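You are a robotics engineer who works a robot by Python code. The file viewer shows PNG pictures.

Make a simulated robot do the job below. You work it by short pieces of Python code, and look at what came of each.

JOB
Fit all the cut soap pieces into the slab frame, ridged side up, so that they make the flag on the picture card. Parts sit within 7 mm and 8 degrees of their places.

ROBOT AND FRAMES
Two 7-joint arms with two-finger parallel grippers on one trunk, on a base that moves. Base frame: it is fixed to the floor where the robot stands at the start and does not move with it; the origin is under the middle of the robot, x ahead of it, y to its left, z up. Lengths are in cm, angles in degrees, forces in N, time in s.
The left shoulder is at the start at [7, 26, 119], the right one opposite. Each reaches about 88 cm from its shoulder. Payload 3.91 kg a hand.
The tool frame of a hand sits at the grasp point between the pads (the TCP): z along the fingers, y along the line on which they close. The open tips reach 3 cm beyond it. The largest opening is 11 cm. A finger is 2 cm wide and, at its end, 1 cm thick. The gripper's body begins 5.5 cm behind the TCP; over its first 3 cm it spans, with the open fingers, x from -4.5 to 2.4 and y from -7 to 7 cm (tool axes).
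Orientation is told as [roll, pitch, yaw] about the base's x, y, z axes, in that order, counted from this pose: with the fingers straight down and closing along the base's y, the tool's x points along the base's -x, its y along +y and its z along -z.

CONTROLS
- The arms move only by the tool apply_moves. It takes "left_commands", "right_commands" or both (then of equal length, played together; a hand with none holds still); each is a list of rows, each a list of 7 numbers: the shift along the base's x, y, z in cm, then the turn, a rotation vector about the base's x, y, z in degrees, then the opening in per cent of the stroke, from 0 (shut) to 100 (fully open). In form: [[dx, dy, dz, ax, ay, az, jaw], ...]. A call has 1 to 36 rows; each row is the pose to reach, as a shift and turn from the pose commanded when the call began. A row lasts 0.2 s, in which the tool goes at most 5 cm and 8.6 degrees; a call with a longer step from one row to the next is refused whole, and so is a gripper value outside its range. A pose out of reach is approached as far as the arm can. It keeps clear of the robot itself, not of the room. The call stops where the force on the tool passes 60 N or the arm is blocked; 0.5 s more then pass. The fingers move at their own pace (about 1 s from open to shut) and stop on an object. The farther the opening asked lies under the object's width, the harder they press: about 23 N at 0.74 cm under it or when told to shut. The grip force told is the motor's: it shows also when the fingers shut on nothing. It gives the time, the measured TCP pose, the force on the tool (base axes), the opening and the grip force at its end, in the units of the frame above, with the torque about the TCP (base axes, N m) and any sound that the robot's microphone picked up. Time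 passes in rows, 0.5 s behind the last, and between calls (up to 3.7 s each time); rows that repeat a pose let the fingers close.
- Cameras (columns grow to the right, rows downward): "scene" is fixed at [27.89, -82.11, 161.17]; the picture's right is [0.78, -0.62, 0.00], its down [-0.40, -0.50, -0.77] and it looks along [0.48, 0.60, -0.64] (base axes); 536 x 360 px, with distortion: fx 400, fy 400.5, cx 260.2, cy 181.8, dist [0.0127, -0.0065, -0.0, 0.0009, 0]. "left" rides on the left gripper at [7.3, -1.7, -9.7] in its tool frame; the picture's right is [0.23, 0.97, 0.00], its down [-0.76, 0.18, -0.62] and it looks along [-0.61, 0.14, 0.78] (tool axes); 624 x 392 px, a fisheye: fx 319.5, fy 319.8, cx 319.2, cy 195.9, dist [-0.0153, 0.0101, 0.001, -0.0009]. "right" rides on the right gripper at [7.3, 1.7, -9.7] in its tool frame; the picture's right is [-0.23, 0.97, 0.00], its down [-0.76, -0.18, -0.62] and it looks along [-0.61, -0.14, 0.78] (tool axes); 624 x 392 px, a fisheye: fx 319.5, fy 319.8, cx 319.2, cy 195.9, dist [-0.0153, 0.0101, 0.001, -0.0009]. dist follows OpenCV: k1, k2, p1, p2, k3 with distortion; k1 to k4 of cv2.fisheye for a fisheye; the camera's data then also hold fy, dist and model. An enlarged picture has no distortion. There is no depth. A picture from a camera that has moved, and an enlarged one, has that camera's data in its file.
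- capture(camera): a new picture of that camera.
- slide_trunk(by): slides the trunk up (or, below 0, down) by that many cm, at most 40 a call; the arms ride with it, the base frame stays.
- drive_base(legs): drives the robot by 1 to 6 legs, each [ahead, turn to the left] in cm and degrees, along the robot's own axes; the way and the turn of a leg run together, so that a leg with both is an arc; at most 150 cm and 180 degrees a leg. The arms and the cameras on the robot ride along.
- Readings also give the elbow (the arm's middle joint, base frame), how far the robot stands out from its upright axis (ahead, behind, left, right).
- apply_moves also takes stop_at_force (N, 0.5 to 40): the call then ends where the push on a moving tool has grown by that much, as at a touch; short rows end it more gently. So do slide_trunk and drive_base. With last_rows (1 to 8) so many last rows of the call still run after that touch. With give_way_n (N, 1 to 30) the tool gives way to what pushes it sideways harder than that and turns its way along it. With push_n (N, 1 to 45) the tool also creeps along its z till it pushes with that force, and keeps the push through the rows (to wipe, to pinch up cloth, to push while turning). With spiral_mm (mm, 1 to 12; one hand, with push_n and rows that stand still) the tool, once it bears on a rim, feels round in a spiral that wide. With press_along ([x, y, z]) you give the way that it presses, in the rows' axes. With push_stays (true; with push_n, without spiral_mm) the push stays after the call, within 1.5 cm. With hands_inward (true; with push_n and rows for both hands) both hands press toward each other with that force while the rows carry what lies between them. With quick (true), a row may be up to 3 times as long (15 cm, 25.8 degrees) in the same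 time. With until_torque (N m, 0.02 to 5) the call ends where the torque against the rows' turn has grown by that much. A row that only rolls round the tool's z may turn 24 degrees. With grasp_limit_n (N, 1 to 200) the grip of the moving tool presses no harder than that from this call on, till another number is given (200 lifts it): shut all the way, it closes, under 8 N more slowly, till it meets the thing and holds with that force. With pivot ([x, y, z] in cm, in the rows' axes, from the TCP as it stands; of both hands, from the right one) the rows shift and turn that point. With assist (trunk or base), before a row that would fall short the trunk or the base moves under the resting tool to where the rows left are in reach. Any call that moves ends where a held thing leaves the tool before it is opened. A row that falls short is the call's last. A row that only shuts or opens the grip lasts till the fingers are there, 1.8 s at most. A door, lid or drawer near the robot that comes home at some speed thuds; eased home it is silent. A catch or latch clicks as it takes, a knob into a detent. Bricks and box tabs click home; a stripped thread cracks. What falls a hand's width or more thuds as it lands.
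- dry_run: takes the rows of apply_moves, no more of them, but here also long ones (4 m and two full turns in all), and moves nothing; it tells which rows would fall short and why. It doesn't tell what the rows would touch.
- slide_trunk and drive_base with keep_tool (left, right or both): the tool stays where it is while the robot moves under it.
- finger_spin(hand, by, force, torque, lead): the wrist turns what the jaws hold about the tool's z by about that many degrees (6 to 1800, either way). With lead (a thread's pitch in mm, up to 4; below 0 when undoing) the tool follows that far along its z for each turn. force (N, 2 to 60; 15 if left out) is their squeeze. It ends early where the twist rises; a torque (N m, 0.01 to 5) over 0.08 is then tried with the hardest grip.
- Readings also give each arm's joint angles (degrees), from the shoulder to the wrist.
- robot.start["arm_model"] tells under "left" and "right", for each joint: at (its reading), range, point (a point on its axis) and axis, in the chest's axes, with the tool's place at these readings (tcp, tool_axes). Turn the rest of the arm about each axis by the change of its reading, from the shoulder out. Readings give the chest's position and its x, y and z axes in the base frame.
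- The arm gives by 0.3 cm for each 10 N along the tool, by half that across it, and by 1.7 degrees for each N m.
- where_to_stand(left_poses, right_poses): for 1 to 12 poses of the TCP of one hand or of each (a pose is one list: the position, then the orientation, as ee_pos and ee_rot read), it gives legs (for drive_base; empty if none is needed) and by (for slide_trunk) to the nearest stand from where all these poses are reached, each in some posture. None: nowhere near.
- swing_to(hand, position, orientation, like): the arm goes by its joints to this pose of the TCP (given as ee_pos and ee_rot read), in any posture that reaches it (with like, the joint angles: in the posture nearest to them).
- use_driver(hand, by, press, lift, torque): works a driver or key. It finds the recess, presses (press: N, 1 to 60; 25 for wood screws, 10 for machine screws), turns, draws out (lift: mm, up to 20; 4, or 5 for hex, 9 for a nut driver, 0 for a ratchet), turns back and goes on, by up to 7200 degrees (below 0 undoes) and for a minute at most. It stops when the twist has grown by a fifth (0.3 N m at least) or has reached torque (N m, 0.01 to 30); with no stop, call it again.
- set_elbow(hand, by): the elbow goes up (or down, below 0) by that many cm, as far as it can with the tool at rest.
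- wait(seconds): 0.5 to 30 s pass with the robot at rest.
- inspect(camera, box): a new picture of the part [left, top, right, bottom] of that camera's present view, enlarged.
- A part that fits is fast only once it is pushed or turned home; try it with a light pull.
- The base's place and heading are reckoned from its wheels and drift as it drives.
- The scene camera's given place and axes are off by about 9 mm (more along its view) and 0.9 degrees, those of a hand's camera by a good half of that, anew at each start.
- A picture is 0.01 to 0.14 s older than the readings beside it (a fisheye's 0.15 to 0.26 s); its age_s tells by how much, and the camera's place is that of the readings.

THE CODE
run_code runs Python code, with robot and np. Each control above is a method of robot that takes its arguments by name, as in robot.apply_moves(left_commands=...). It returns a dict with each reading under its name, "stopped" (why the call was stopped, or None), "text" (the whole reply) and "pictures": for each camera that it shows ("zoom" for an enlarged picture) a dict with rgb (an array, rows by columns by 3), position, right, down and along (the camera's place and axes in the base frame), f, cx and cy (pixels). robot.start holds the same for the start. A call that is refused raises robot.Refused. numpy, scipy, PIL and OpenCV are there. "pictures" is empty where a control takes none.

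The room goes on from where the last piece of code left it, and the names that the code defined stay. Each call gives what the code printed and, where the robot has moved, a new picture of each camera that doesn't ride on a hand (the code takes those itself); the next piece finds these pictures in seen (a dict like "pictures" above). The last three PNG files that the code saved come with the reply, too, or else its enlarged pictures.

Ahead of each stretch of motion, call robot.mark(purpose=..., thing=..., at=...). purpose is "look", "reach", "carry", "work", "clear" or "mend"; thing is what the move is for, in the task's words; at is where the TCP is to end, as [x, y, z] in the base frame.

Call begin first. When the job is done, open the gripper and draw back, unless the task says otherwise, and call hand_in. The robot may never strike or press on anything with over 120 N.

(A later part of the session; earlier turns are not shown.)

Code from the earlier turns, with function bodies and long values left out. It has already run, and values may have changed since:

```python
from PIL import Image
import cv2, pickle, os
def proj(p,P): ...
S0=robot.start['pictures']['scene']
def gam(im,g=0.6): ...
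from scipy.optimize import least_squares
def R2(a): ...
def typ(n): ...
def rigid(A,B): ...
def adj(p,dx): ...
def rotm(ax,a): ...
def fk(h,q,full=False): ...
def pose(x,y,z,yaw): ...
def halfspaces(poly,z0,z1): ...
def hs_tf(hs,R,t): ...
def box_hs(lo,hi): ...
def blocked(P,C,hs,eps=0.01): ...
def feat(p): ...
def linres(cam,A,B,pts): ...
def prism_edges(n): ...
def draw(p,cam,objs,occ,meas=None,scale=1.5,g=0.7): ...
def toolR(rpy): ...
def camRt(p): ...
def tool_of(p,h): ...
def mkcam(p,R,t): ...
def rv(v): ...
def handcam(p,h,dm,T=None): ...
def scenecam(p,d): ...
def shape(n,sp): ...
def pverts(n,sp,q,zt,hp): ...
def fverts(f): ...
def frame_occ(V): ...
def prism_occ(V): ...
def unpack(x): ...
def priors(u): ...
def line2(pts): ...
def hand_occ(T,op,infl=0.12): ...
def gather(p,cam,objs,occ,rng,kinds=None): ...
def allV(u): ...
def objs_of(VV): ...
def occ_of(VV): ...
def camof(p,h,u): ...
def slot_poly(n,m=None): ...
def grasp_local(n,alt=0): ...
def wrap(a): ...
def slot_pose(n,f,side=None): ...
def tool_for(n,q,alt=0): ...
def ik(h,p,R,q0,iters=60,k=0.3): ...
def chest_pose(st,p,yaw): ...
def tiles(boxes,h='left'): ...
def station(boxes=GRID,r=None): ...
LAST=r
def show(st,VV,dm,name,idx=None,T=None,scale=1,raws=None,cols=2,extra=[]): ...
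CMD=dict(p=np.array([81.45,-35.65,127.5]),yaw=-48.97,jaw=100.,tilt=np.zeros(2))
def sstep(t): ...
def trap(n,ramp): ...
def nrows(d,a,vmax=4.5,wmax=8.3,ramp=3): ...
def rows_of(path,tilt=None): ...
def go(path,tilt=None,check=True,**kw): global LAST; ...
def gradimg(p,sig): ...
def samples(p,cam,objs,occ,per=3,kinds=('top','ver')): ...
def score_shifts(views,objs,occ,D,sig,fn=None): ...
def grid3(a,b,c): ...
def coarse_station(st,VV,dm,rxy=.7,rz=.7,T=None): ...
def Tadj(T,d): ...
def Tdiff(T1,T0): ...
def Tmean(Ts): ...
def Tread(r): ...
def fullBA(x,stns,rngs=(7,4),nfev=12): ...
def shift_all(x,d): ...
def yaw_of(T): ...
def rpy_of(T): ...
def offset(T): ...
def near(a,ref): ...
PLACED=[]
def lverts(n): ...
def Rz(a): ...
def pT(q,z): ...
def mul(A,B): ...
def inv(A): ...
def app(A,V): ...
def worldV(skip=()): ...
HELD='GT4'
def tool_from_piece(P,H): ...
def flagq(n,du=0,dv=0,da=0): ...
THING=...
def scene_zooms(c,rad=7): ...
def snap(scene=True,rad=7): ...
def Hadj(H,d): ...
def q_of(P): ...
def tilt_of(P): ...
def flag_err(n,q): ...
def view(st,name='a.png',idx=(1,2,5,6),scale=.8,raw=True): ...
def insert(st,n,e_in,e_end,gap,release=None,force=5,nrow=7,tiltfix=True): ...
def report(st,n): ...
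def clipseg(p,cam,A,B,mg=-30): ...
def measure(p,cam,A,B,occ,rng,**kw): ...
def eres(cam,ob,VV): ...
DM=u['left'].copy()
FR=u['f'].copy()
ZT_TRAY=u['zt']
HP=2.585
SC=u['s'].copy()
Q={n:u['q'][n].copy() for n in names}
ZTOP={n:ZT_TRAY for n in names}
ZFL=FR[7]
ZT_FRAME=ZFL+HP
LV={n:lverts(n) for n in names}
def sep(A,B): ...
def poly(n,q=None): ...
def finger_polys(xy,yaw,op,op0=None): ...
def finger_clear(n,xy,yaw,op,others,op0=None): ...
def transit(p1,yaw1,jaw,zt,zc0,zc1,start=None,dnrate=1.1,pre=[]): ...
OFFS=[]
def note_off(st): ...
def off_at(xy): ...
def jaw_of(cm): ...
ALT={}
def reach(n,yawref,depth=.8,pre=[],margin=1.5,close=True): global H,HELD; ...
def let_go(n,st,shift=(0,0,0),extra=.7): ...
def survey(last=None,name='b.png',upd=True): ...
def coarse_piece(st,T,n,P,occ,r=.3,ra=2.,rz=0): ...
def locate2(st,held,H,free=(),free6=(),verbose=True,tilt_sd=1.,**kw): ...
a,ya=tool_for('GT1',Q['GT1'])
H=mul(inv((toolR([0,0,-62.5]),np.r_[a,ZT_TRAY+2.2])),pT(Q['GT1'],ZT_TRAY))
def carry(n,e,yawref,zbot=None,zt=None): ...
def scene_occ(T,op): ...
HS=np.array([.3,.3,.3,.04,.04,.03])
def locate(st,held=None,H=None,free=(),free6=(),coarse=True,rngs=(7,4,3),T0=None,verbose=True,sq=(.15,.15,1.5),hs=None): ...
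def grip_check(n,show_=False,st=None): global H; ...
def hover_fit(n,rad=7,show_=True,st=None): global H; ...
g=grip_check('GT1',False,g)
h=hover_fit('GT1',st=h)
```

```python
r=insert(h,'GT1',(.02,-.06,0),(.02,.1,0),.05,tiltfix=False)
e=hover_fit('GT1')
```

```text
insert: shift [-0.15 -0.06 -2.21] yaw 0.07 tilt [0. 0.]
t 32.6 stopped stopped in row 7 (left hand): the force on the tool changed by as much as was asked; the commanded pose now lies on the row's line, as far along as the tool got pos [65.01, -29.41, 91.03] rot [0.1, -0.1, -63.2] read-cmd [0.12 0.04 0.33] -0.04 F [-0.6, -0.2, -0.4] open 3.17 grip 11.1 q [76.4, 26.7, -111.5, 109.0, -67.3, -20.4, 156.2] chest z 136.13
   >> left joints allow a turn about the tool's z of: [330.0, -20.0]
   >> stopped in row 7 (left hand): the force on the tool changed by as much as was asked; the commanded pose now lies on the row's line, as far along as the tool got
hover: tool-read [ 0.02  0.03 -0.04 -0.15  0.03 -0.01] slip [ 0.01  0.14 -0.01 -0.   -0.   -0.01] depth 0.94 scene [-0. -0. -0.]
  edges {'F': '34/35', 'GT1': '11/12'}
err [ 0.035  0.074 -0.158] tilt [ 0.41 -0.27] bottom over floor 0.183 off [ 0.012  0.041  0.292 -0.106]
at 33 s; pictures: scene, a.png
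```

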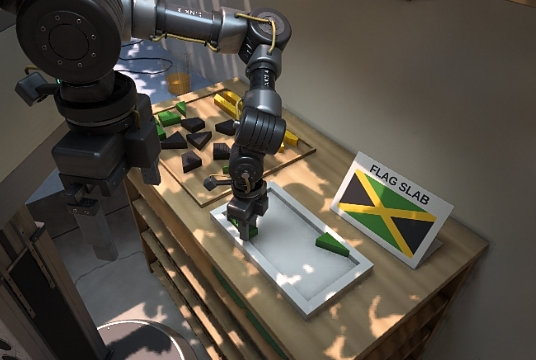

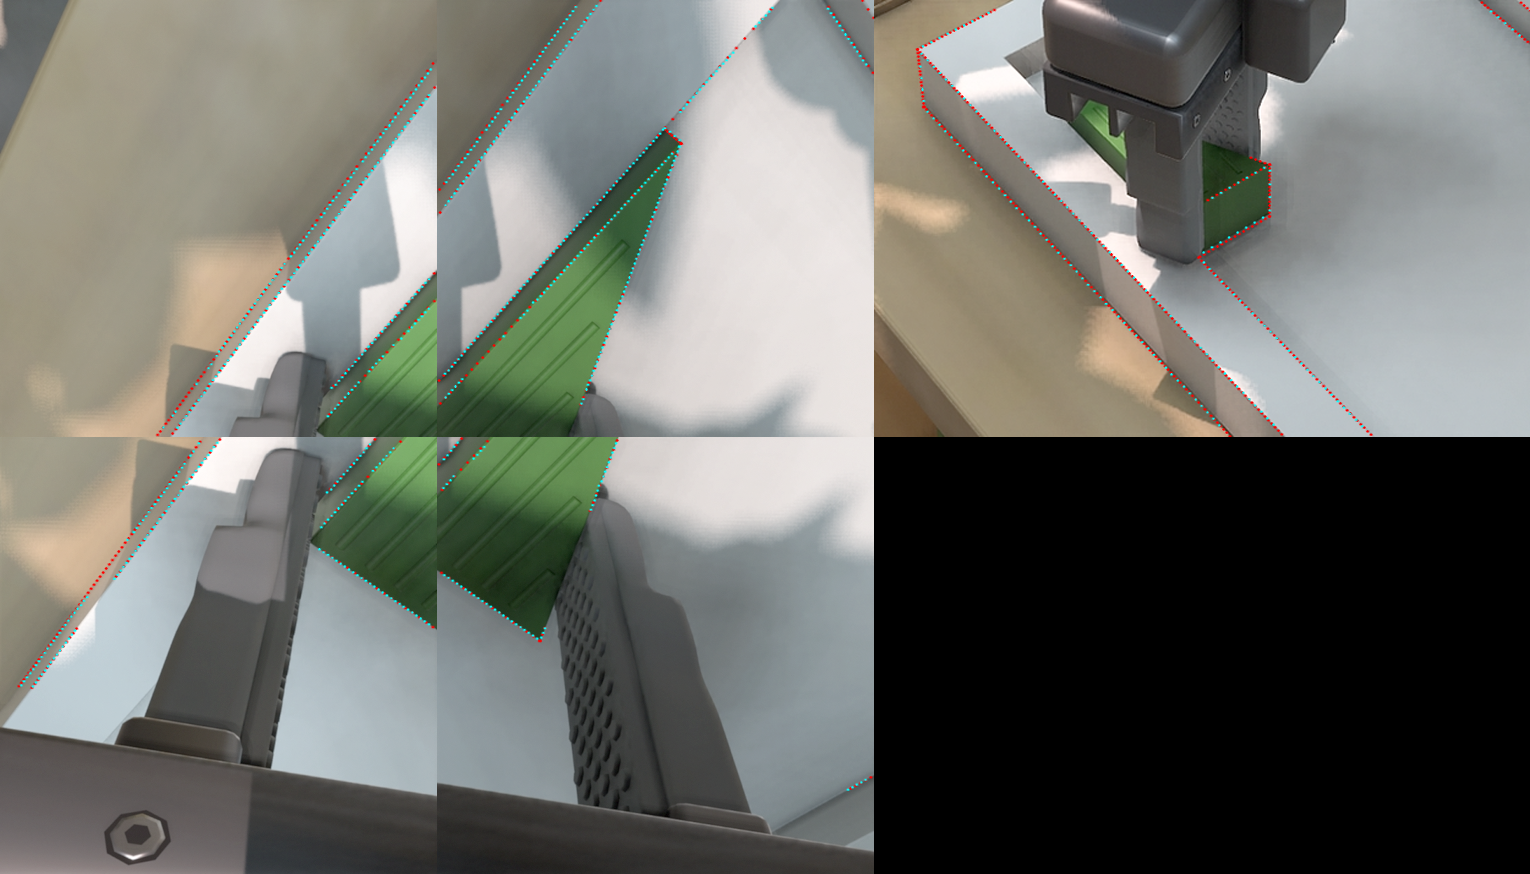

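```python
OFFS.pop(); CMD['p']=CMD['p']+[0,0,.2]
robot.mark(purpose='clear',thing=THING['GT'],at=[65,-29.4,94])
pre=let_go('GT1',e)
r=reach('GT2',-118,depth=.75,pre=pre); g=grip_check('GT2',True); sv=survey('GT1')
```

```text
pick GT2 [82.14 33.77] -118.2 width 3.24 finger clearance (np.float64(3.32), 'GQ1')
rows 25
t 39.5 stopped None pos [82.31, 33.81, 90.36] rot [0.0, -0.1, -118.0] read-cmd [0.08 0.07 0.02] 0.06 F [-0.9, -0.2, 0.8] open 3.17 grip 11.0 q [75.0, 108.4, -135.7, 85.2, -30.5, 8.9, 0.6] chest z 135.8
   >> left joints allow a turn about the tool's z of: [190.0, -200.0]
grip: piece moved [ 0.01 -0.03 -0.69] depth 0.75 edges 14/15 off [ 0.03  0.17 -0.06  0.02] rpy [-7.0000e-02 -2.1000e-01 -1.1804e+02]
survey: scene shift [0.001 0.005 0.001] F edges 31 33
  last GT1 top vs level 0.058 sd 0.084 tilt [-0.07  0.07]
   GT1 err [ 0.119 -0.08   0.623] moved [0.155 0.084 0.781] edges 10/10
at 40 s; pictures: scene, a.png, b.png
```

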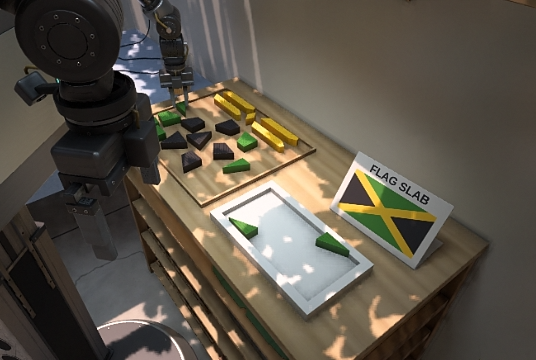

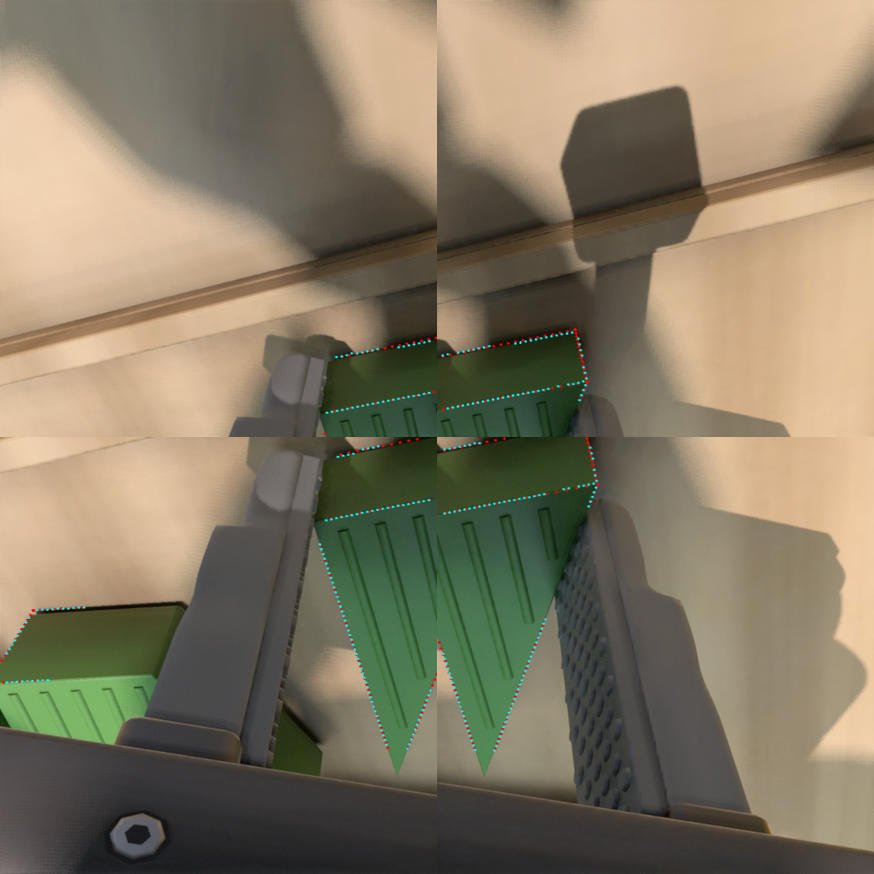

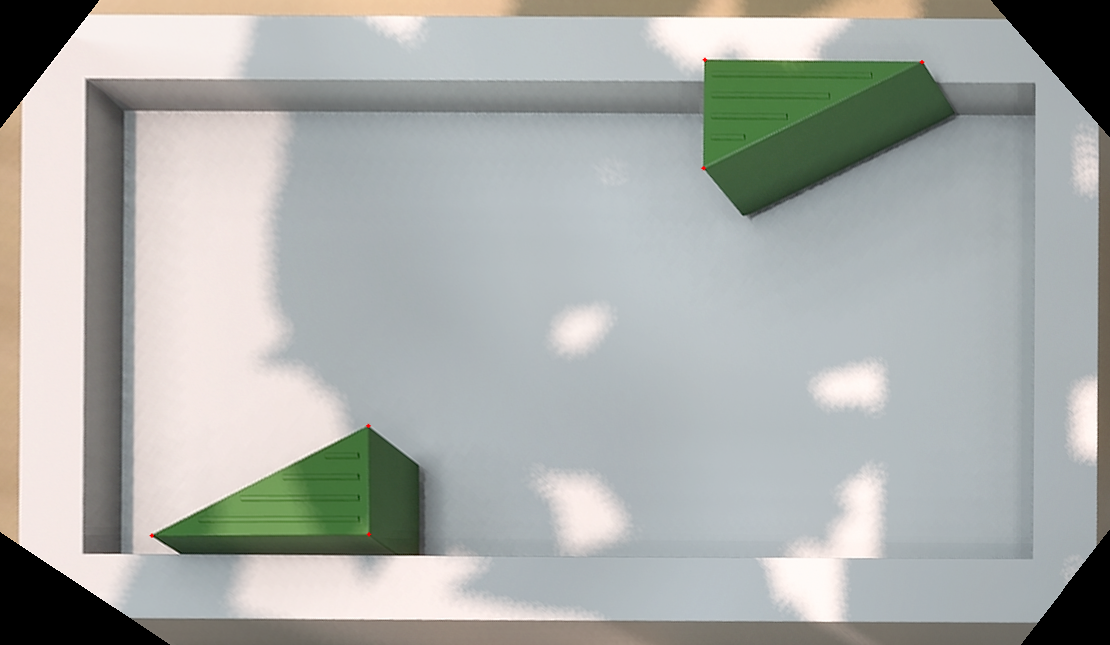

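```python
r=carry('GT2',(0,-.1,0),-117,zbot=FR[6]+.6)
h=snap(rad=9)
locate(h,'GT2',H,free6=PLACED,verbose=False)
for k,m in enumerate(PLACED): print(m,h['x'][15+6*k:21+6*k].round(3),h['sd'][15+6*k:21+6*k].round(3),flag_err(m,q_of(h['Ps'][m])).round(3))
print({m:'%d/%d'%((np.array(v)<1.5).sum(),len(v)) for m,v in h['cnt'].items()})
view(h,'a.png',idx=range(8),scale=.6); report(h,'GT2')
p=robot.inspect(camera='scene',box=[305,222,365,262])['pictures']['zoom']; Image.fromarray(gam(p['rgb'],.8)).resize((1340,893),Image.BICUBIC).save('b.png')
```

```text
carry GT2 rows 28 to [ 65.13 -42.24  93.06] -116.1
t 45.3 stopped None pos [65.16, -42.3, 93.13] rot [0.2, -0.3, -115.9] read-cmd [ 0.03 -0.06  0.07] 0.11 F [1.0, 0.6, -0.3] open 3.17 grip 10.7 q [80.2, 11.6, -109.8, 83.9, -67.1, -7.5, 95.5] chest z 136.42
   >> left joints allow a turn about the tool's z of: [280.0, -80.0]
GT4 [ 0.187  0.302  0.168 -0.054 -0.056  0.085] [0.221 0.35  0.159 0.016 0.013 0.019] [-0.047  0.02  -0.164]
GT1 [ 0.306  0.069  0.356 -0.008  0.025  0.002] [0.656 0.821 0.537 0.047 0.068 0.085] [ 0.144 -0.072  0.979]
{'F': '38/40', 'GT2': '26/30', 'GT4': '18/20', 'GT1': '4/4'}
err [ 0.03  -0.099  0.187] tilt [-0.4  -0.21] bottom over floor 2.173 off [-0.016 -0.043  0.135  0.132]
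at 45 s; pictures: scene, b.png
```

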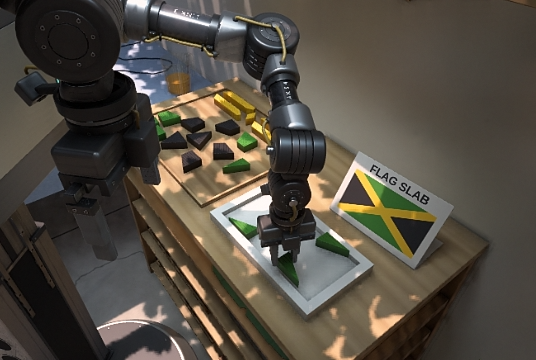

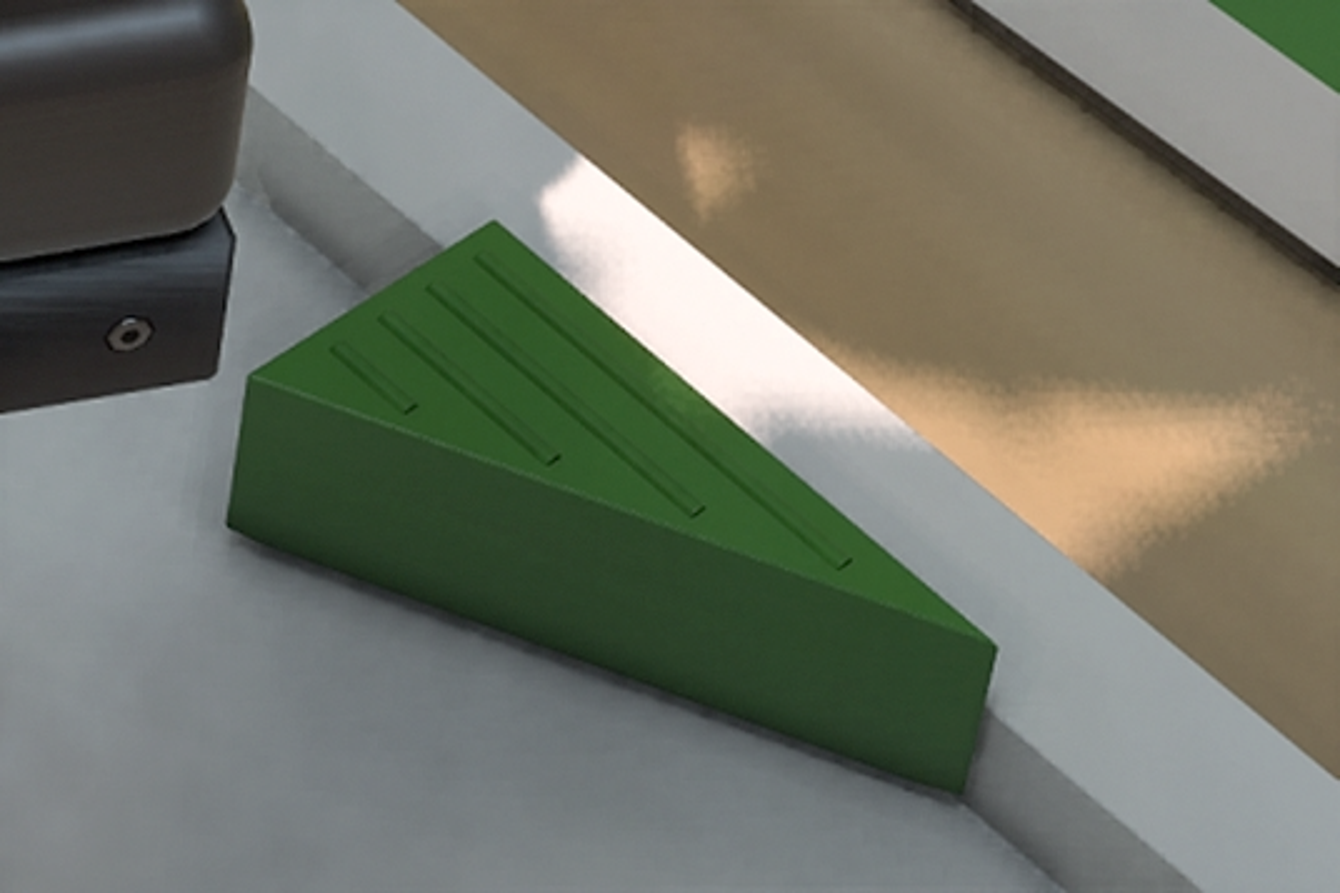

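```python
ZT_FRAME=88.84; ZFL=ZT_FRAME-HP
def relevel():
    Sc=scenecam(S0,SC)['position']
    for m in PLACED:
        dz=ZT_FRAME-ZTOP[m]; Q[m][:2]+=(Sc[:2]-Q[m][:2])*dz/(Sc[2]-ZT_FRAME); ZTOP[m]=ZT_FRAME
relevel(); h=hover_fit('GT2',st=h,show_=False)
for m in PLACED: print(m,flag_err(m,Q[m]).round(3))
def after_release(n,e_end,show_=True,rad=7):
    global HELD
    Q[n]=flagq(n,*e_end); ZTOP[n]=ZT_FRAME
    if n not in PLACED: PLACED.append(n)
    HELD=None
    st=snap(rad=rad); others=[m for m in PLACED if m!=n]
    locate(st,None,None,free=others,free6=[n],verbose=False,sq=(.04,.04,.4),rngs=(8,5,3)); P=st['Ps'][n]; note_off(st)
    print('released',n,'6dof err',flag_err(n,q_of(P)).round(3),'top %.3f'%(P[1][2]-ZT_FRAME),'tilt',tilt_of(P).round(2),'off',OFFS[-1][2:].round(2))
    ok=abs(P[1][2]-ZT_FRAME)<.15 and np.abs(tilt_of(P)).max()<1.8
    if ok:
        Q[n]=q_of(P); locate(st,None,None,free=PLACED,coarse=False,T0=st['Tf'],verbose=False,sq=(.05,.05,.5),rngs=(5,3))
        for k,m in enumerate(PLACED):
            d=st['x'][15+3*k:18+3*k]; Q[m]=q_of(st['Ps'][m]); c=np.array(st['cnt'].get(m,[]))
            if m==n or np.abs(d[:2]).max()>.025 or abs(d[2])>.3: print('  ',m,'err',flag_err(m,Q[m]).round(3),'moved',d.round(3),'edges %d/%d'%((c<1.5).sum(),len(c)))
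    if show_: view(st,'a.png',scale=.7)
    st['ok']=ok; return st
ee=(.03,.08,0)
r=insert(h,'GT2',(.03,-.06,0),ee,.02,release=jaw_of(LAST['left_opening']+.8),tiltfix=False,force=6)
if r['stopped'] is None: e=after_release('GT2',ee)
```

```text
hover: tool-read [ 0.07  0.03  0.01 -0.01 -0.05  0.09] slip [-0.2  -0.24 -0.01  0.01 -0.    0.03] depth 0.72 scene [-0.01  0.01  0.01]
  edges {'F': '37/40', 'GT2': '26/30', 'GT4': '19/20', 'GT1': '4/4'}
err [ 0.03  -0.099  0.189] tilt [-0.41 -0.21] bottom over floor 2.088 off [-0.016 -0.042  0.135  0.133]
GT4 [-0.05   0.015 -0.262]
GT1 [ 0.07  -0.032  0.704]
insert: shift [-0.17 -0.   -2.07] yaw -0.19 tilt [0. 0.]
t 47.7 stopped None pos [65.07, -42.18, 91.03] rot [0.2, -0.2, -115.9] read-cmd [0.11 0.06 0.03] 0.3 F [-0.9, -0.3, 0.2] open 3.98 grip 0.1 q [79.1, 10.7, -112.1, 82.1, -64.5, -7.5, 94.8] chest z 136.33
   >> left joints allow a turn about the tool's z of: [280.0, -80.0]
released GT2 6dof err [-0.096 -0.006  0.078] top 0.004 tilt [-0.38  0.35] off [ 0.06  0.11 -0.    0.25]
   GT2 err [-0.097 -0.005  0.155] moved [-0.001  0.001  0.077] edges 18/18
at 48 s; pictures: scene, a.png
```

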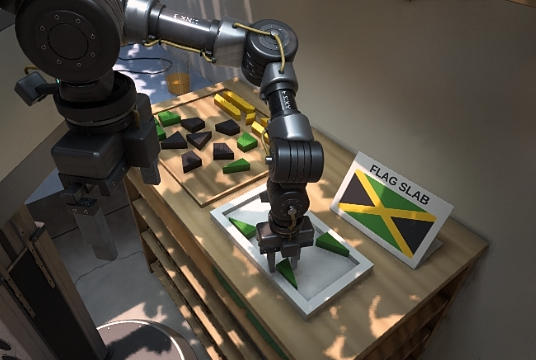

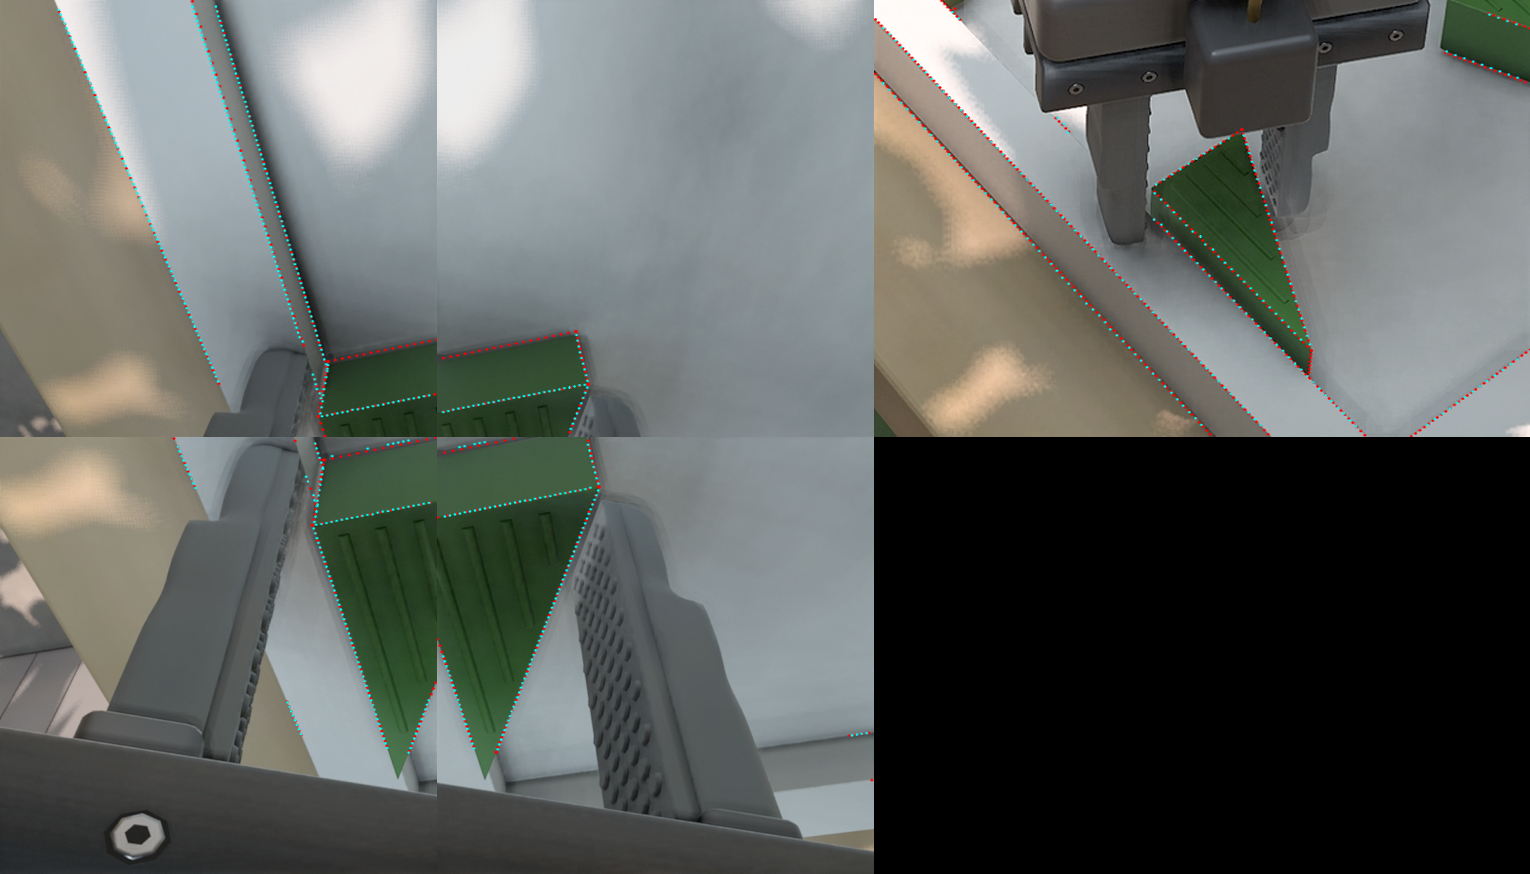

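```python
r=reach('GT3',-205,depth=.78); g=grip_check('GT3'); sv=survey('GT2')
assert 3.0<r['left_opening']<3.3
r=carry('GT3',(.08,-.08,0),-297,zbot=FR[6]+.45); h=hover_fit('GT3')
```

```text
pick GT3 [80.28 -6.45] -205.2 width 3.24 finger clearance (np.float64(1.08), 'KQ3')
rows 20
t 53.1 stopped None pos [80.24, -6.57, 90.1] rot [-0.2, 0.0, 154.9] read-cmd [ 0.01 -0.1  -0.11] -0.0 F [-0.4, -0.1, -0.5] open 3.18 grip 11.0 q [79.7, 67.8, -122.8, 112.8, -51.3, -19.0, -26.6] chest z 135.91
   >> left joints allow a turn about the tool's z of: [140.0, -200.0]
grip: piece moved [-0.12 -0.09 -0.67] depth 0.99 edges 14/15 off [ 0.07 -0.16 -0.16  0.17] rpy [-1.4000e-01  1.1000e-01  1.5507e+02]
survey: scene shift [-0.004  0.004  0.004] F edges 31 33
  last GT2 top vs level 0.024 sd 0.086 tilt [-0.06 -0.27]
   GT2 err [-0.096 -0.02   0.157] moved [ 0.016 -0.001  0.002] edges 12/12
carry GT3 rows 21 to [ 78.04 -29.64  92.71] -295.9
t 57.8 stopped None pos [78.24, -29.61, 92.77] rot [0.0, -0.1, 64.0] read-cmd [0.2  0.03 0.06] -0.07 F [0.0, -1.3, 0.7] open 3.18 grip 10.6 q [86.4, 33.7, -121.5, 94.7, -56.9, -5.6, -97.0] chest z 136.15
   >> left joints allow a turn about the tool's z of: [80.0, -280.0]
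hover: tool-read [-0.02 -0.06  0.44 -0.11 -0.15 -0.02] slip [-0.12  0.03  0.1  -0.04  0.01  0.04] depth 0.95 scene [-0.  0.  0.]
  edges {'F': '23/25', 'GT3': '17/20', 'GT1': '17/17', 'GT4': '2/2'}
err [-0.011 -0.066  0.226] tilt [0.25 0.1 ] bottom over floor 1.845 off [ 0.025 -0.149  0.022  0.358]
at 58 s; pictures: scene, b.png, a.png
```

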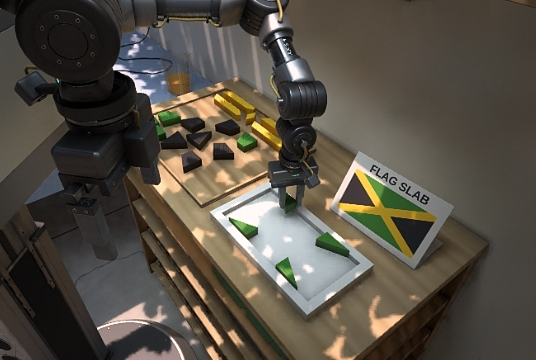

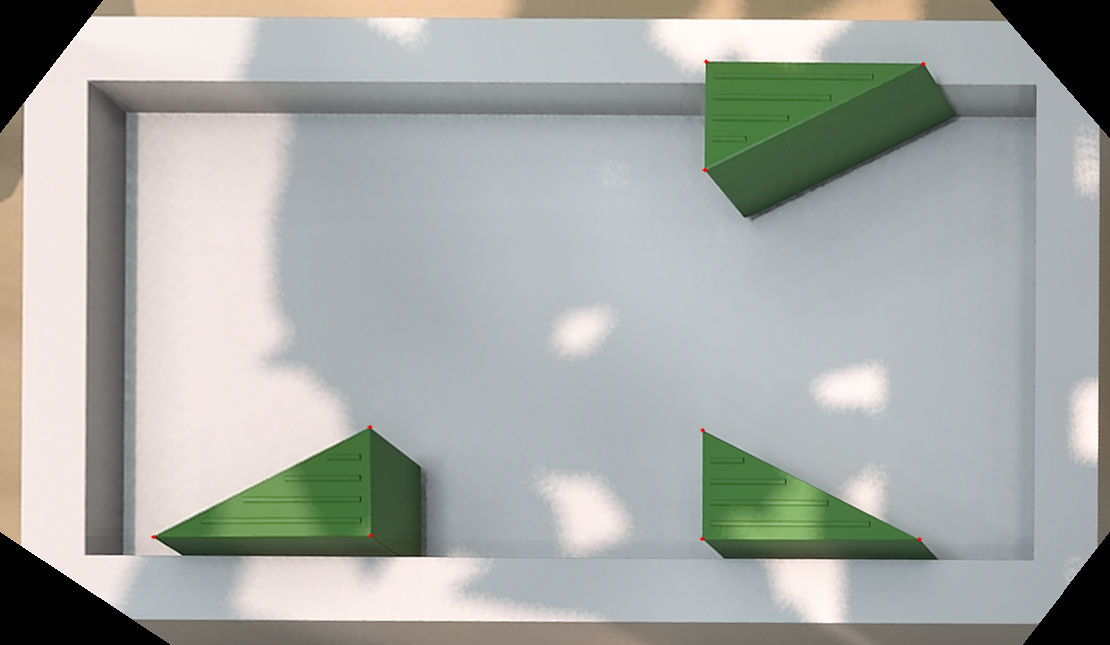

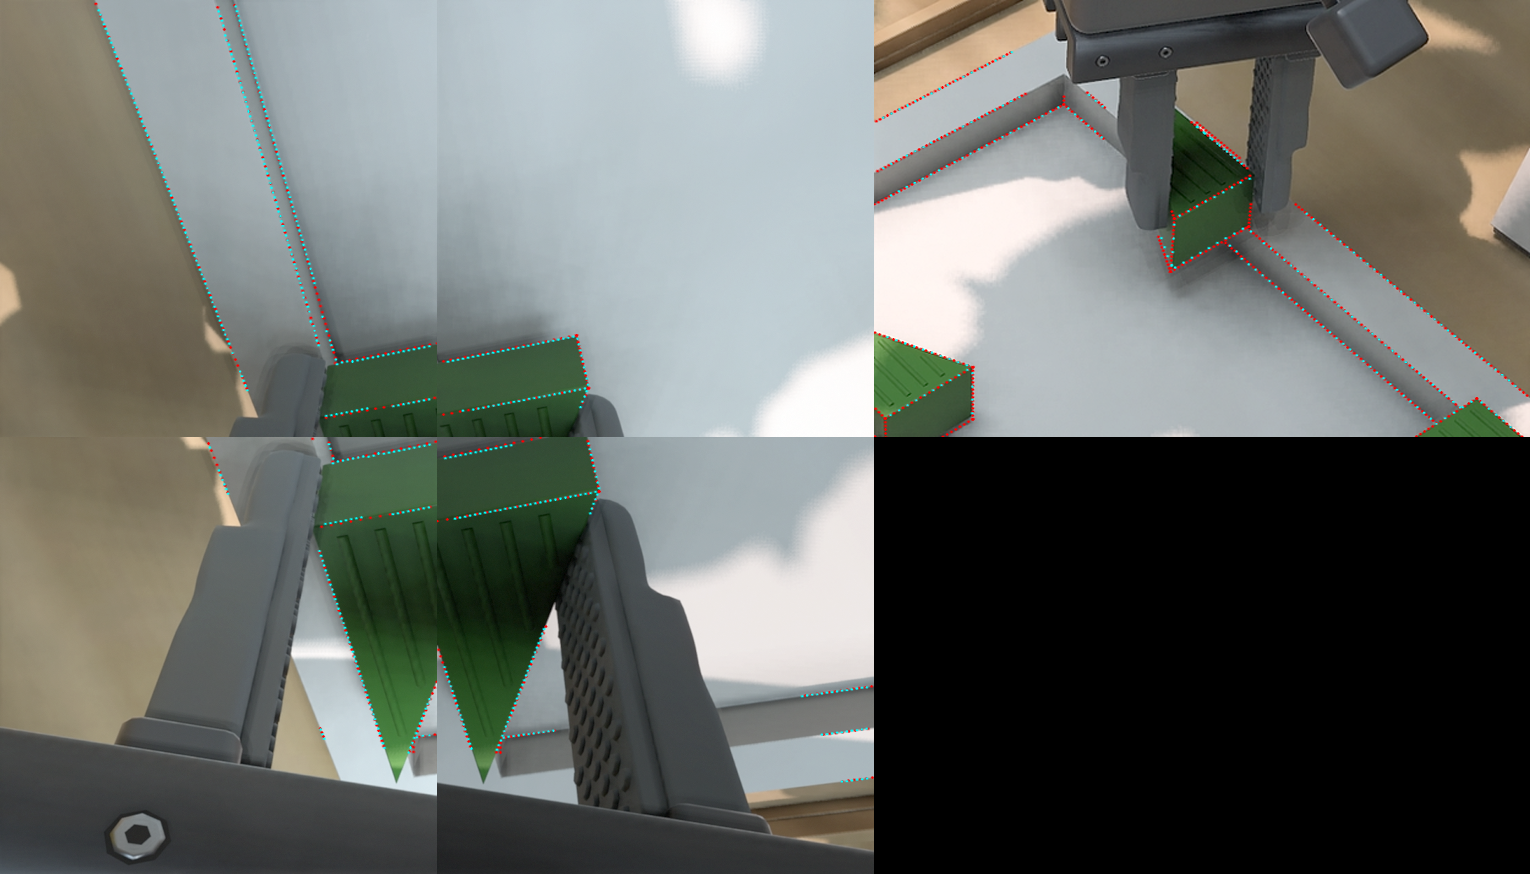

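```python
ee=(.1,.12,0)
r=insert(h,'GT3',(.1,-.06,0),ee,.04,release=jaw_of(LAST['left_opening']+.8),tiltfix=False,force=6)
if r['stopped'] is None: e=after_release('GT3',ee)
```

```text
insert: shift [ 0.18  0.11 -1.8 ] yaw -0.23 tilt [0. 0.]
t 60.2 stopped None pos [78.32, -29.56, 91.03] rot [0.0, -0.1, 64.1] read-cmd [ 0.1  -0.03  0.13] 0.25 F [0.9, 0.6, 0.6] open 3.99 grip 0.4 q [84.3, 33.2, -121.8, 92.4, -55.4, -6.2, -98.4] chest z 136.15
   >> left joints allow a turn about the tool's z of: [80.0, -280.0]
released GT3 6dof err [ 0.07   0.063 -0.092] top -0.017 tilt [-0.45  0.12] off [ 0.01 -0.18  0.08  0.23]
   GT3 err [ 0.056  0.055 -0.125] moved [-0.008 -0.014 -0.032] edges 20/23
at 60 s; pictures: scene, a.png
```

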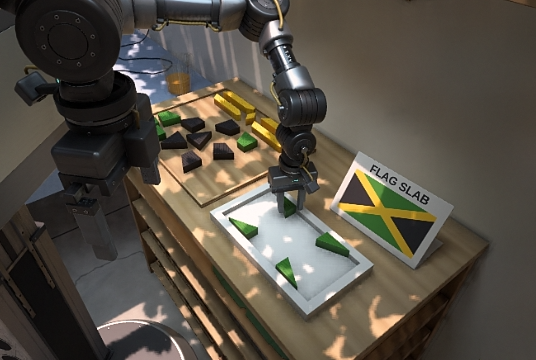

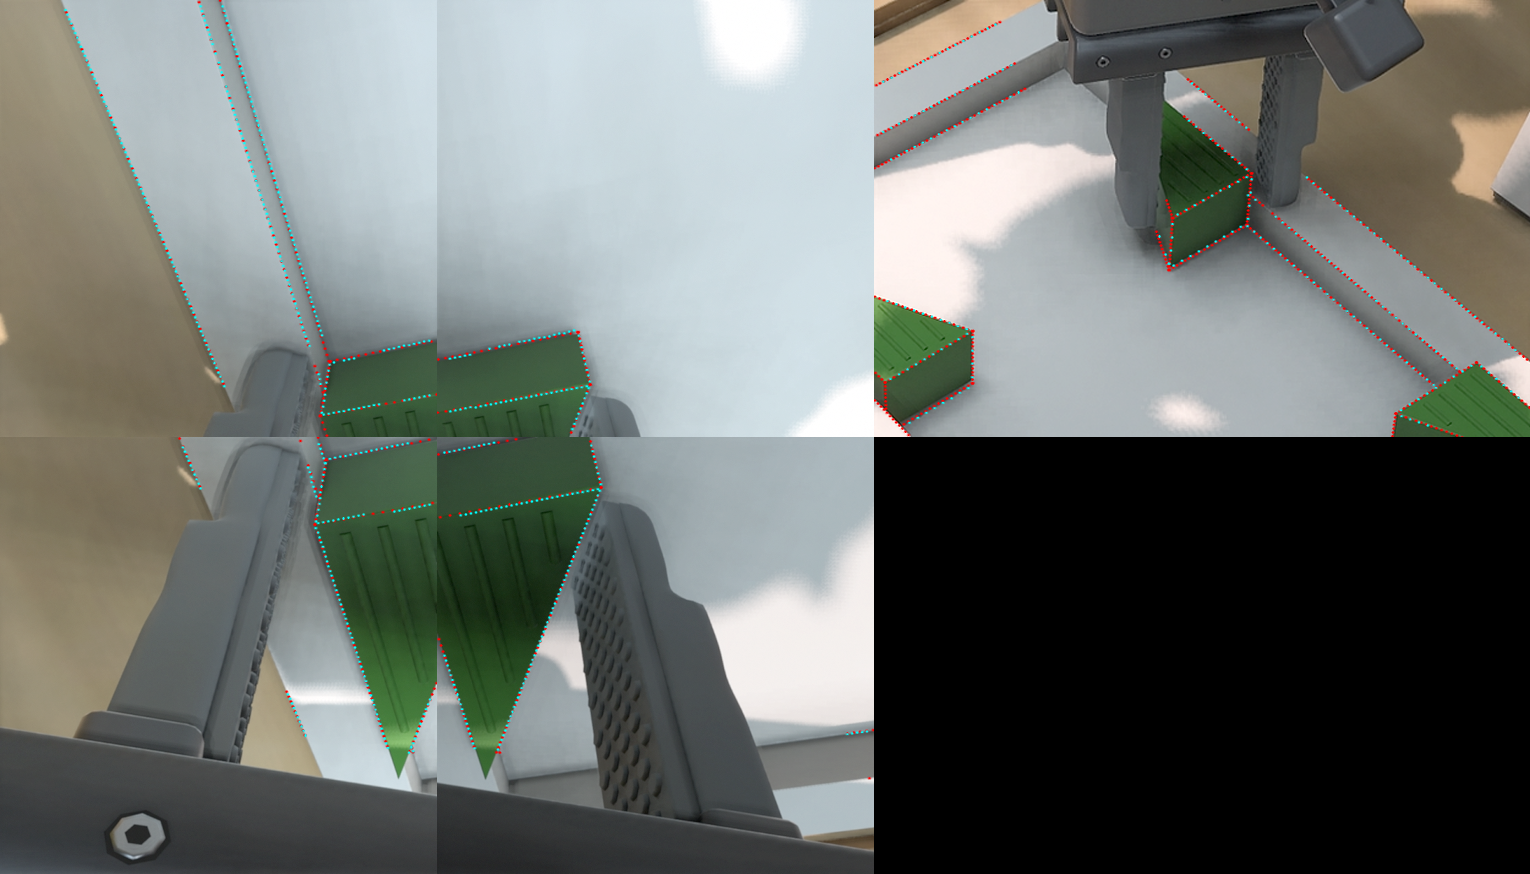

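```python
def fetch(n,y0,y1,e,depth=.72,last=None,rad=7,zb=.4):
    r=reach(n,y0,depth=depth); g=grip_check(n); sv=survey(last)
    w=grasp_local(n,ALT.get(n,0))[2]; assert w-.25<r['left_opening']<w+.1, r['left_opening']
    assert 3-H[1][2]>.45
    r=carry(n,e,y1,zbot=ZT_FRAME+zb); assert abs(r['left_opening']-w)<.3
    return hover_fit(n,rad=rad)
def gaps(n,q=None,P=None):
    A=poly(n,q); out={m:round(sep(A,poly(m)),3) for m in PLACED if m!=n}; out={m:v for m,v in out.items() if v<.8}
    L=(A-FR[:2])@R2(FR[2]); 
    for k,v in(('far',FR[4]-L[:,0].max()),('near',FR[4]+L[:,0].min()),('left',FR[3]-L[:,1].max()),('right',FR[3]+L[:,1].min())):
        if v<.8: out[k]=round(v,3)
    return {k:float(v) for k,v in out.items()}
h=fetch('GQ4',-269,-180,(-.15,-.08,0),last='GT3'); print(gaps('GQ4',q_of(h['Ps']['GQ4'])))
```

```text
pick GQ4 [87.41  1.71] -268.9 width 5.4 finger clearance (np.float64(1.5), 'Y4')
rows 17
t 64.8 stopped None pos [87.42, 1.95, 90.34] rot [0.0, 0.2, 90.9] read-cmd [ 0.07  0.12 -0.08] -0.08 F [0.0, -0.9, 0.2] open 5.37 grip 10.5 q [79.9, 78.8, -122.8, 100.8, -47.9, -9.3, -111.3] chest z 136.33
   >> left joints allow a turn about the tool's z of: [60.0, -280.0]
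grip: piece moved [-0.06 -0.02 -0.2 ] depth 0.68 edges 12/12 off [-0.    0.04 -0.06 -0.24] rpy [-5.000e-02  1.400e-01  9.074e+01]
survey: scene shift [-0.003  0.005  0.002] F edges 31 33
  last GT3 top vs level 0.008 sd 0.081 tilt [-0.05 -0.7 ]
   GT3 err [-0.001  0.035 -0.085] moved [-0.02  -0.057  0.04 ] edges 18/18
carry GQ4 rows 21 to [ 76.8  -38.53  94.09] -180.5
t 69.2 stopped None pos [76.93, -38.57, 94.13] rot [0.0, 0.2, 179.7] read-cmd [ 0.13 -0.04  0.04] 0.22 F [-0.5, -0.1, -0.7] open 5.37 grip 10.3 q [79.5, 23.8, -103.7, 77.7, -70.6, -5.9, 12.8] chest z 136.12
   >> left joints allow a turn about the tool's z of: [200.0, -160.0]
hover: tool-read [ 0.08  0.03  0.03  0.02 -0.05  0.18] slip [-0.15 -0.06 -0.09 -0.02  0.    0.03] depth 0.65 scene [ 0.    0.01 -0.  ]
  edges {'GT3': '22/23', 'F': '32/34', 'GQ4': '15/17', 'GT4': '15/16', 'GT2': '6/6'}
err [-0.137  0.048  0.293] tilt [-0.12 -0.01] bottom over floor 3.138 off [ 0.144 -0.1    0.232  0.261]
{'GT4': 0.152, 'far': 0.037}
at 69 s; pictures: scene, b.png, a.png
```

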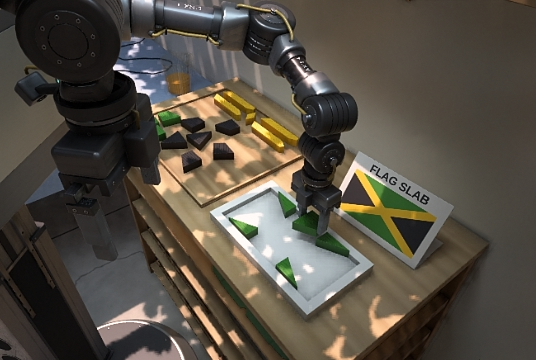

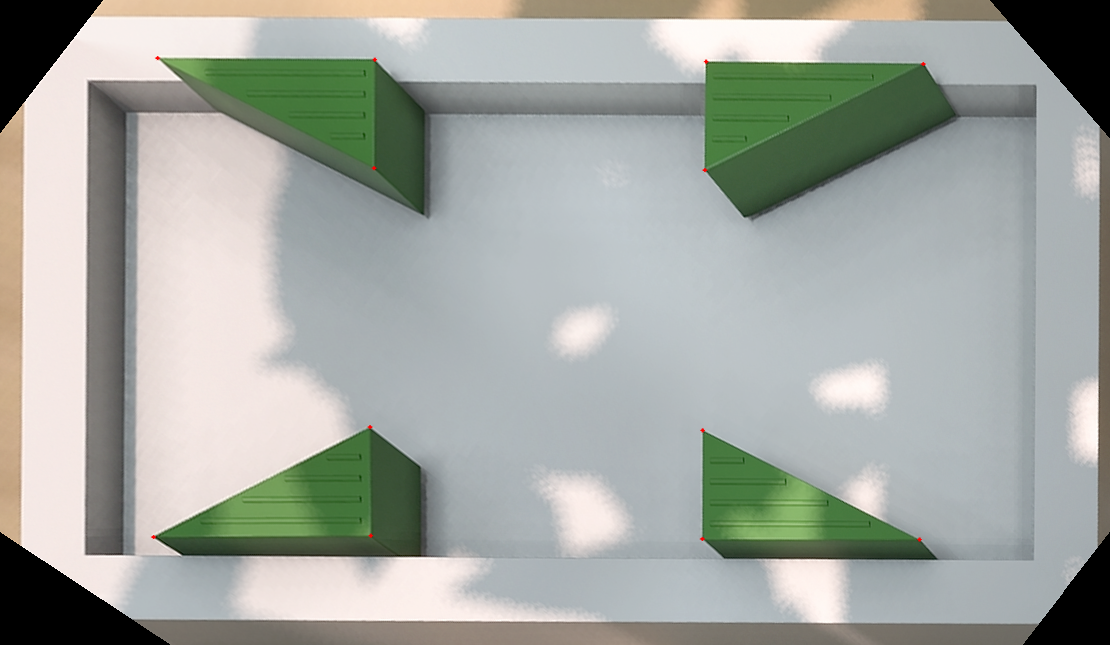

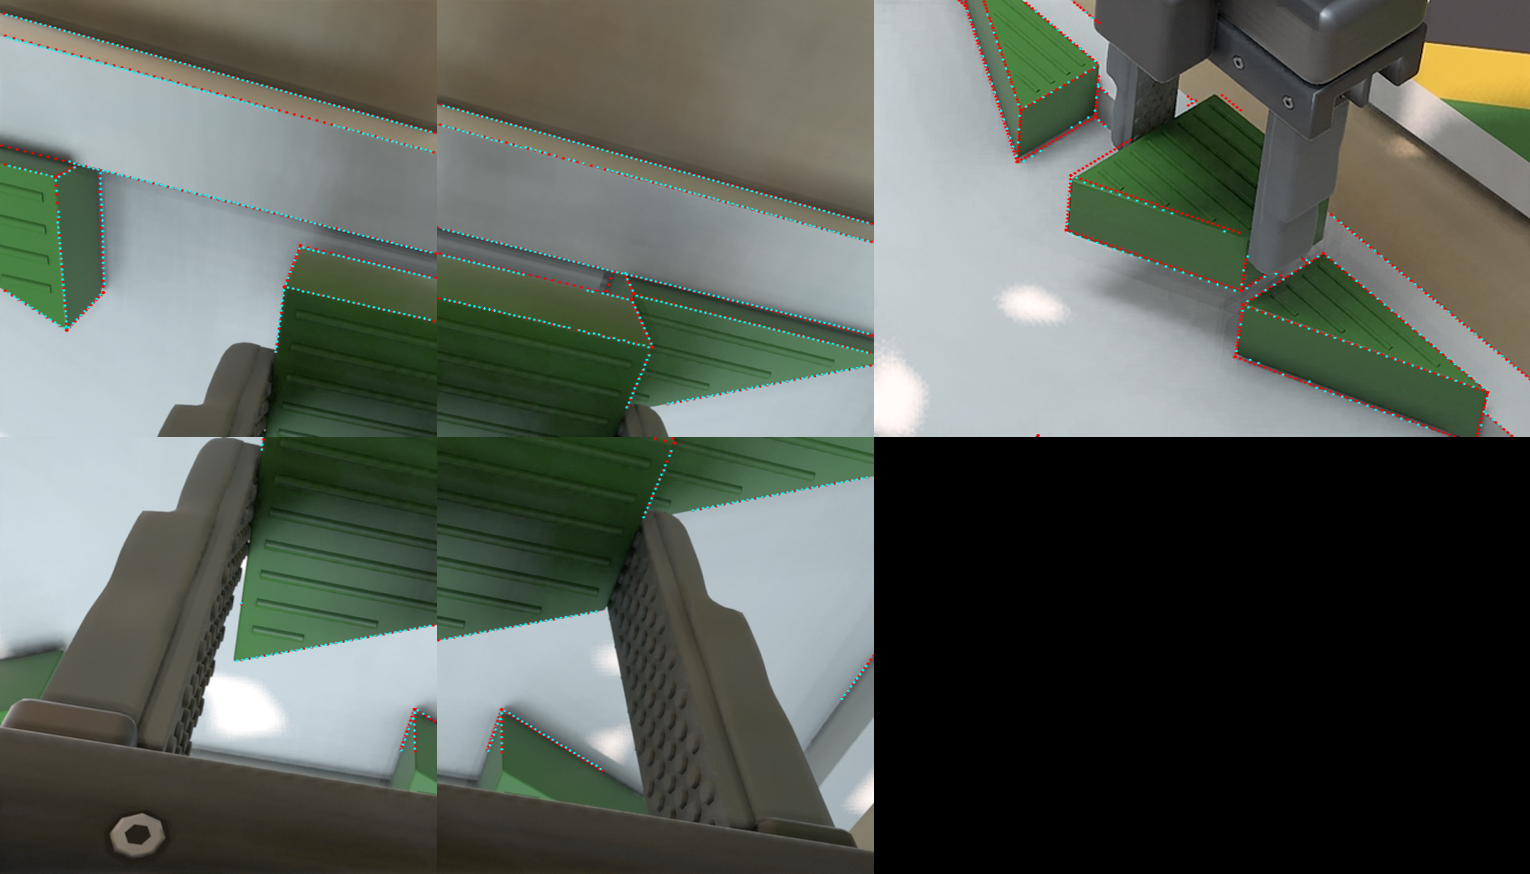

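```python
def insert(st,n,e_in,e_end,gap,release=None,force=6,nrow=6,slide=2):
    H=st['H']; T=st['Tf']; P=mul(T,H); q2=q_of(P)
    def tool(e,zb):
        q=flagq(n,*e); da=wrap(q[2]-q2[2]); arm=Rz(da)@(T[1]-P[1])
        return np.r_[CMD['p']+np.r_[q[:2],zb+HP]+arm-T[1],CMD['yaw']+da]
    z0=P[1][2]-HP; z1=ZFL+gap; e0=flag_err(n,q2); e_in=np.array(e_in,float); e_end=np.array(e_end,float); path=[]
    big=np.linalg.norm((e_in-e0)[:2])>.06 or abs(e_in[2]-e0[2])>.4
    if big: path.append(np.r_[tool(e_in,z0-.06),0])
    s=trap(nrow,nrow/2.5)
    for i,a in enumerate(s):
        c=0 if i<nrow-2 else (0.0,0.3)[i-nrow+2]
        path.append(np.r_[tool(e_in+(e_end-e_in)*c,z0+(z1-z0)*a),0])
    if np.any(e_in!=e_end):
        for c in np.linspace(.3,1,slide+1)[1:]: path.append(np.r_[tool(e_in+(e_end-e_in)*sstep(.35+.65*c),z1),0])
    if release is not None: path.append(np.r_[path[-1][:4],0]); path.append(np.r_[path[-1][:4],release])
    print('insert: shift',(path[-1][:3]-CMD['p']).round(2),'yaw',round(path[-1][3]-CMD['yaw'],2),'rows',len(path))
    return go(path,stop_at_force=force)
def put(h,n,e_in,e_end,gap=None,rad=7,extra=.7,**kw):
    gap=(3-h['H'][1][2])+.2 if gap is None else gap
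    print('entry gaps',gaps(n,flagq(n,*e_in)),'end gaps',gaps(n,flagq(n,*e_end)),'drop',round(gap,2))
    r=insert(h,n,e_in,e_end,gap,release=jaw_of(LAST['left_opening']+extra),**kw)
    if r['stopped'] is None:
        e=after_release(n,e_end,rad=rad); print('gaps',gaps(n)); return e
print({m:flag_err(m,Q[m]).round(3) for m in PLACED})
e=put(h,'GQ4',(-.15,-.06,0),(.12,.09,0))
```

```text
{'GT4': array([-0.07 ,  0.009, -0.214]), 'GT1': array([ 0.061, -0.036,  0.683]), 'GT2': array([-0.089, -0.037,  0.249]), 'GT3': array([-0.005,  0.049, -0.139])}
entry gaps {'GT4': 0.171, 'far': 0.16} end gaps {'GT4': -0.099, 'far': 0.01} drop 0.85
insert: shift [ 0.04 -0.26 -2.28] yaw -0.29 rows 11
t 71.3 stopped stopped in row 7 (left hand): the force on the tool changed by as much as was asked; the commanded pose now lies on the row's line, as far along as the tool got pos [76.65, -38.55, 92.1] rot [0.2, 0.2, 179.3] read-cmd [-0.19  0.23  0.29] 0.12 F [-0.4, -0.8, -0.1] open 5.37 grip 10.8 q [77.5, 23.1, -104.2, 75.7, -68.6, -6.8, 10.9] chest z 136.11
   >> left joints allow a turn about the tool's z of: [200.0, -170.0]
   >> stopped in row 7 (left hand): the force on the tool changed by as much as was asked; the commanded pose now lies on the row's line, as far along as the tool got
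at 71 s; pictures: scene
```

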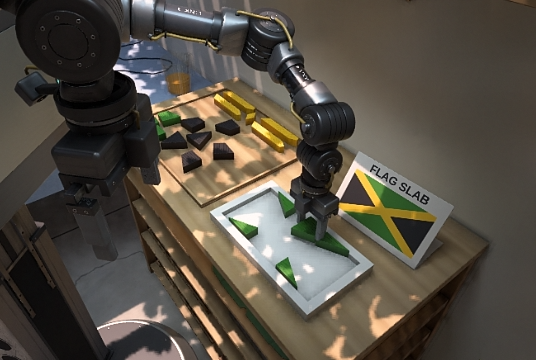

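```python
print(LAST['text'])
h2=hover_fit('GQ4'); print(gaps('GQ4',q_of(h2['Ps']['GQ4'])),'tips over tops',h2['Tf'][1][2]-3-ZT_FRAME)
uv=proj(scenecam(S0,SC),h2['Tf'][1]+[0,-3,-3]); p=robot.inspect(camera='scene',box=[int(uv[0])-22,int(uv[1])-15,int(uv[0])+22,int(uv[1])+15])['pictures']['zoom']
im=cv2.resize(gam(p['rgb'],.6),None,fx=2,fy=2,interpolation=cv2.INTER_CUBIC); c=scenecam(p,h2['sc'])
for sx in(1,-1):
    for yy in(h2['op']/2,h2['op']/2+1):
        for sg in(1,-1):
            q=proj(c,app(h2['Tf'],np.array([sx,sg*yy,3.])))*2+.5; cv2.circle(im,(int(q[0]),int(q[1])),3,(255,0,0),-1)
Image.fromarray(im).save('b.png')
```

```text
time: 71.3
left_ee_pos: [76.65, -38.55, 92.1]
left_ee_rot: [0.2, 0.2, 179.3]
left_ft_force: [-0.4, -0.8, -0.1]
left_torque: [-0.07, 0.04, -0.02]
left_opening: 5.37
left_finger_force: 10.8
left_joint angles: [77.5, 23.1, -104.2, 75.7, -68.6, -6.8, 10.9]
left_elbow: [79.63, -16.98, 127.77]
right_ee_pos: [35.6, -47.28, 130.09]
right_ee_rot: [0.1, 0.0, -49.0]
right_ft_force: [0.2, -0.1, -0.7]
right_torque: [0.01, 0.02, 0.03]
right_opening: 11.0
right_finger_force: 0.1
right_joint angles: [129.6, 26.1, -92.0, 134.1, -74.3, 35.9, -157.4]
right_elbow: [16.05, -62.57, 158.75]
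left joints allow a turn about the tool's z of: [200.0, -170.0]
trunk travel left (down, up): [-87.1, 6.9]
robot x, y, heading: [23.8, -10.65, -48.8]
stands out: [62.6, 28.4, 46.0, 46.3]
chest position: [23.45, -10.46, 136.11]
chest axes: [[0.6575, -0.7535, -0.0002], [0.7535, 0.6575, 0.0], [0.0001, -0.0002, 1.0]]
stopped in row 7 (left hand): the force on the tool changed by as much as was asked; the commanded pose now lies on the row's line, as far along as the tool got
hover: tool-read [ 0.01 -0.01 -0.    0.06 -0.05 -0.06] slip [-0.01  0.17 -0.07  0.02 -0.   -0.02] depth 0.68 scene [-0. -0. -0.]
  edges {'GT3': '20/21', 'F': '27/32', 'GQ4': '12/16', 'GT4': '12/16', 'GT2': '2/2'}
   GT4 moved [-0.024  0.045 -0.092] err [-0.115 -0.015 -0.306]
err [-0.225 -0.122 -0.173] tilt [-0.4  -0.22] bottom over floor 0.901 off [-0.085  0.257  0.257  0.019]
{'GT4': 0.2, 'far': 0.215} tips over tops 0.22440072235866637
at 71 s; pictures: a.png, b.png
```

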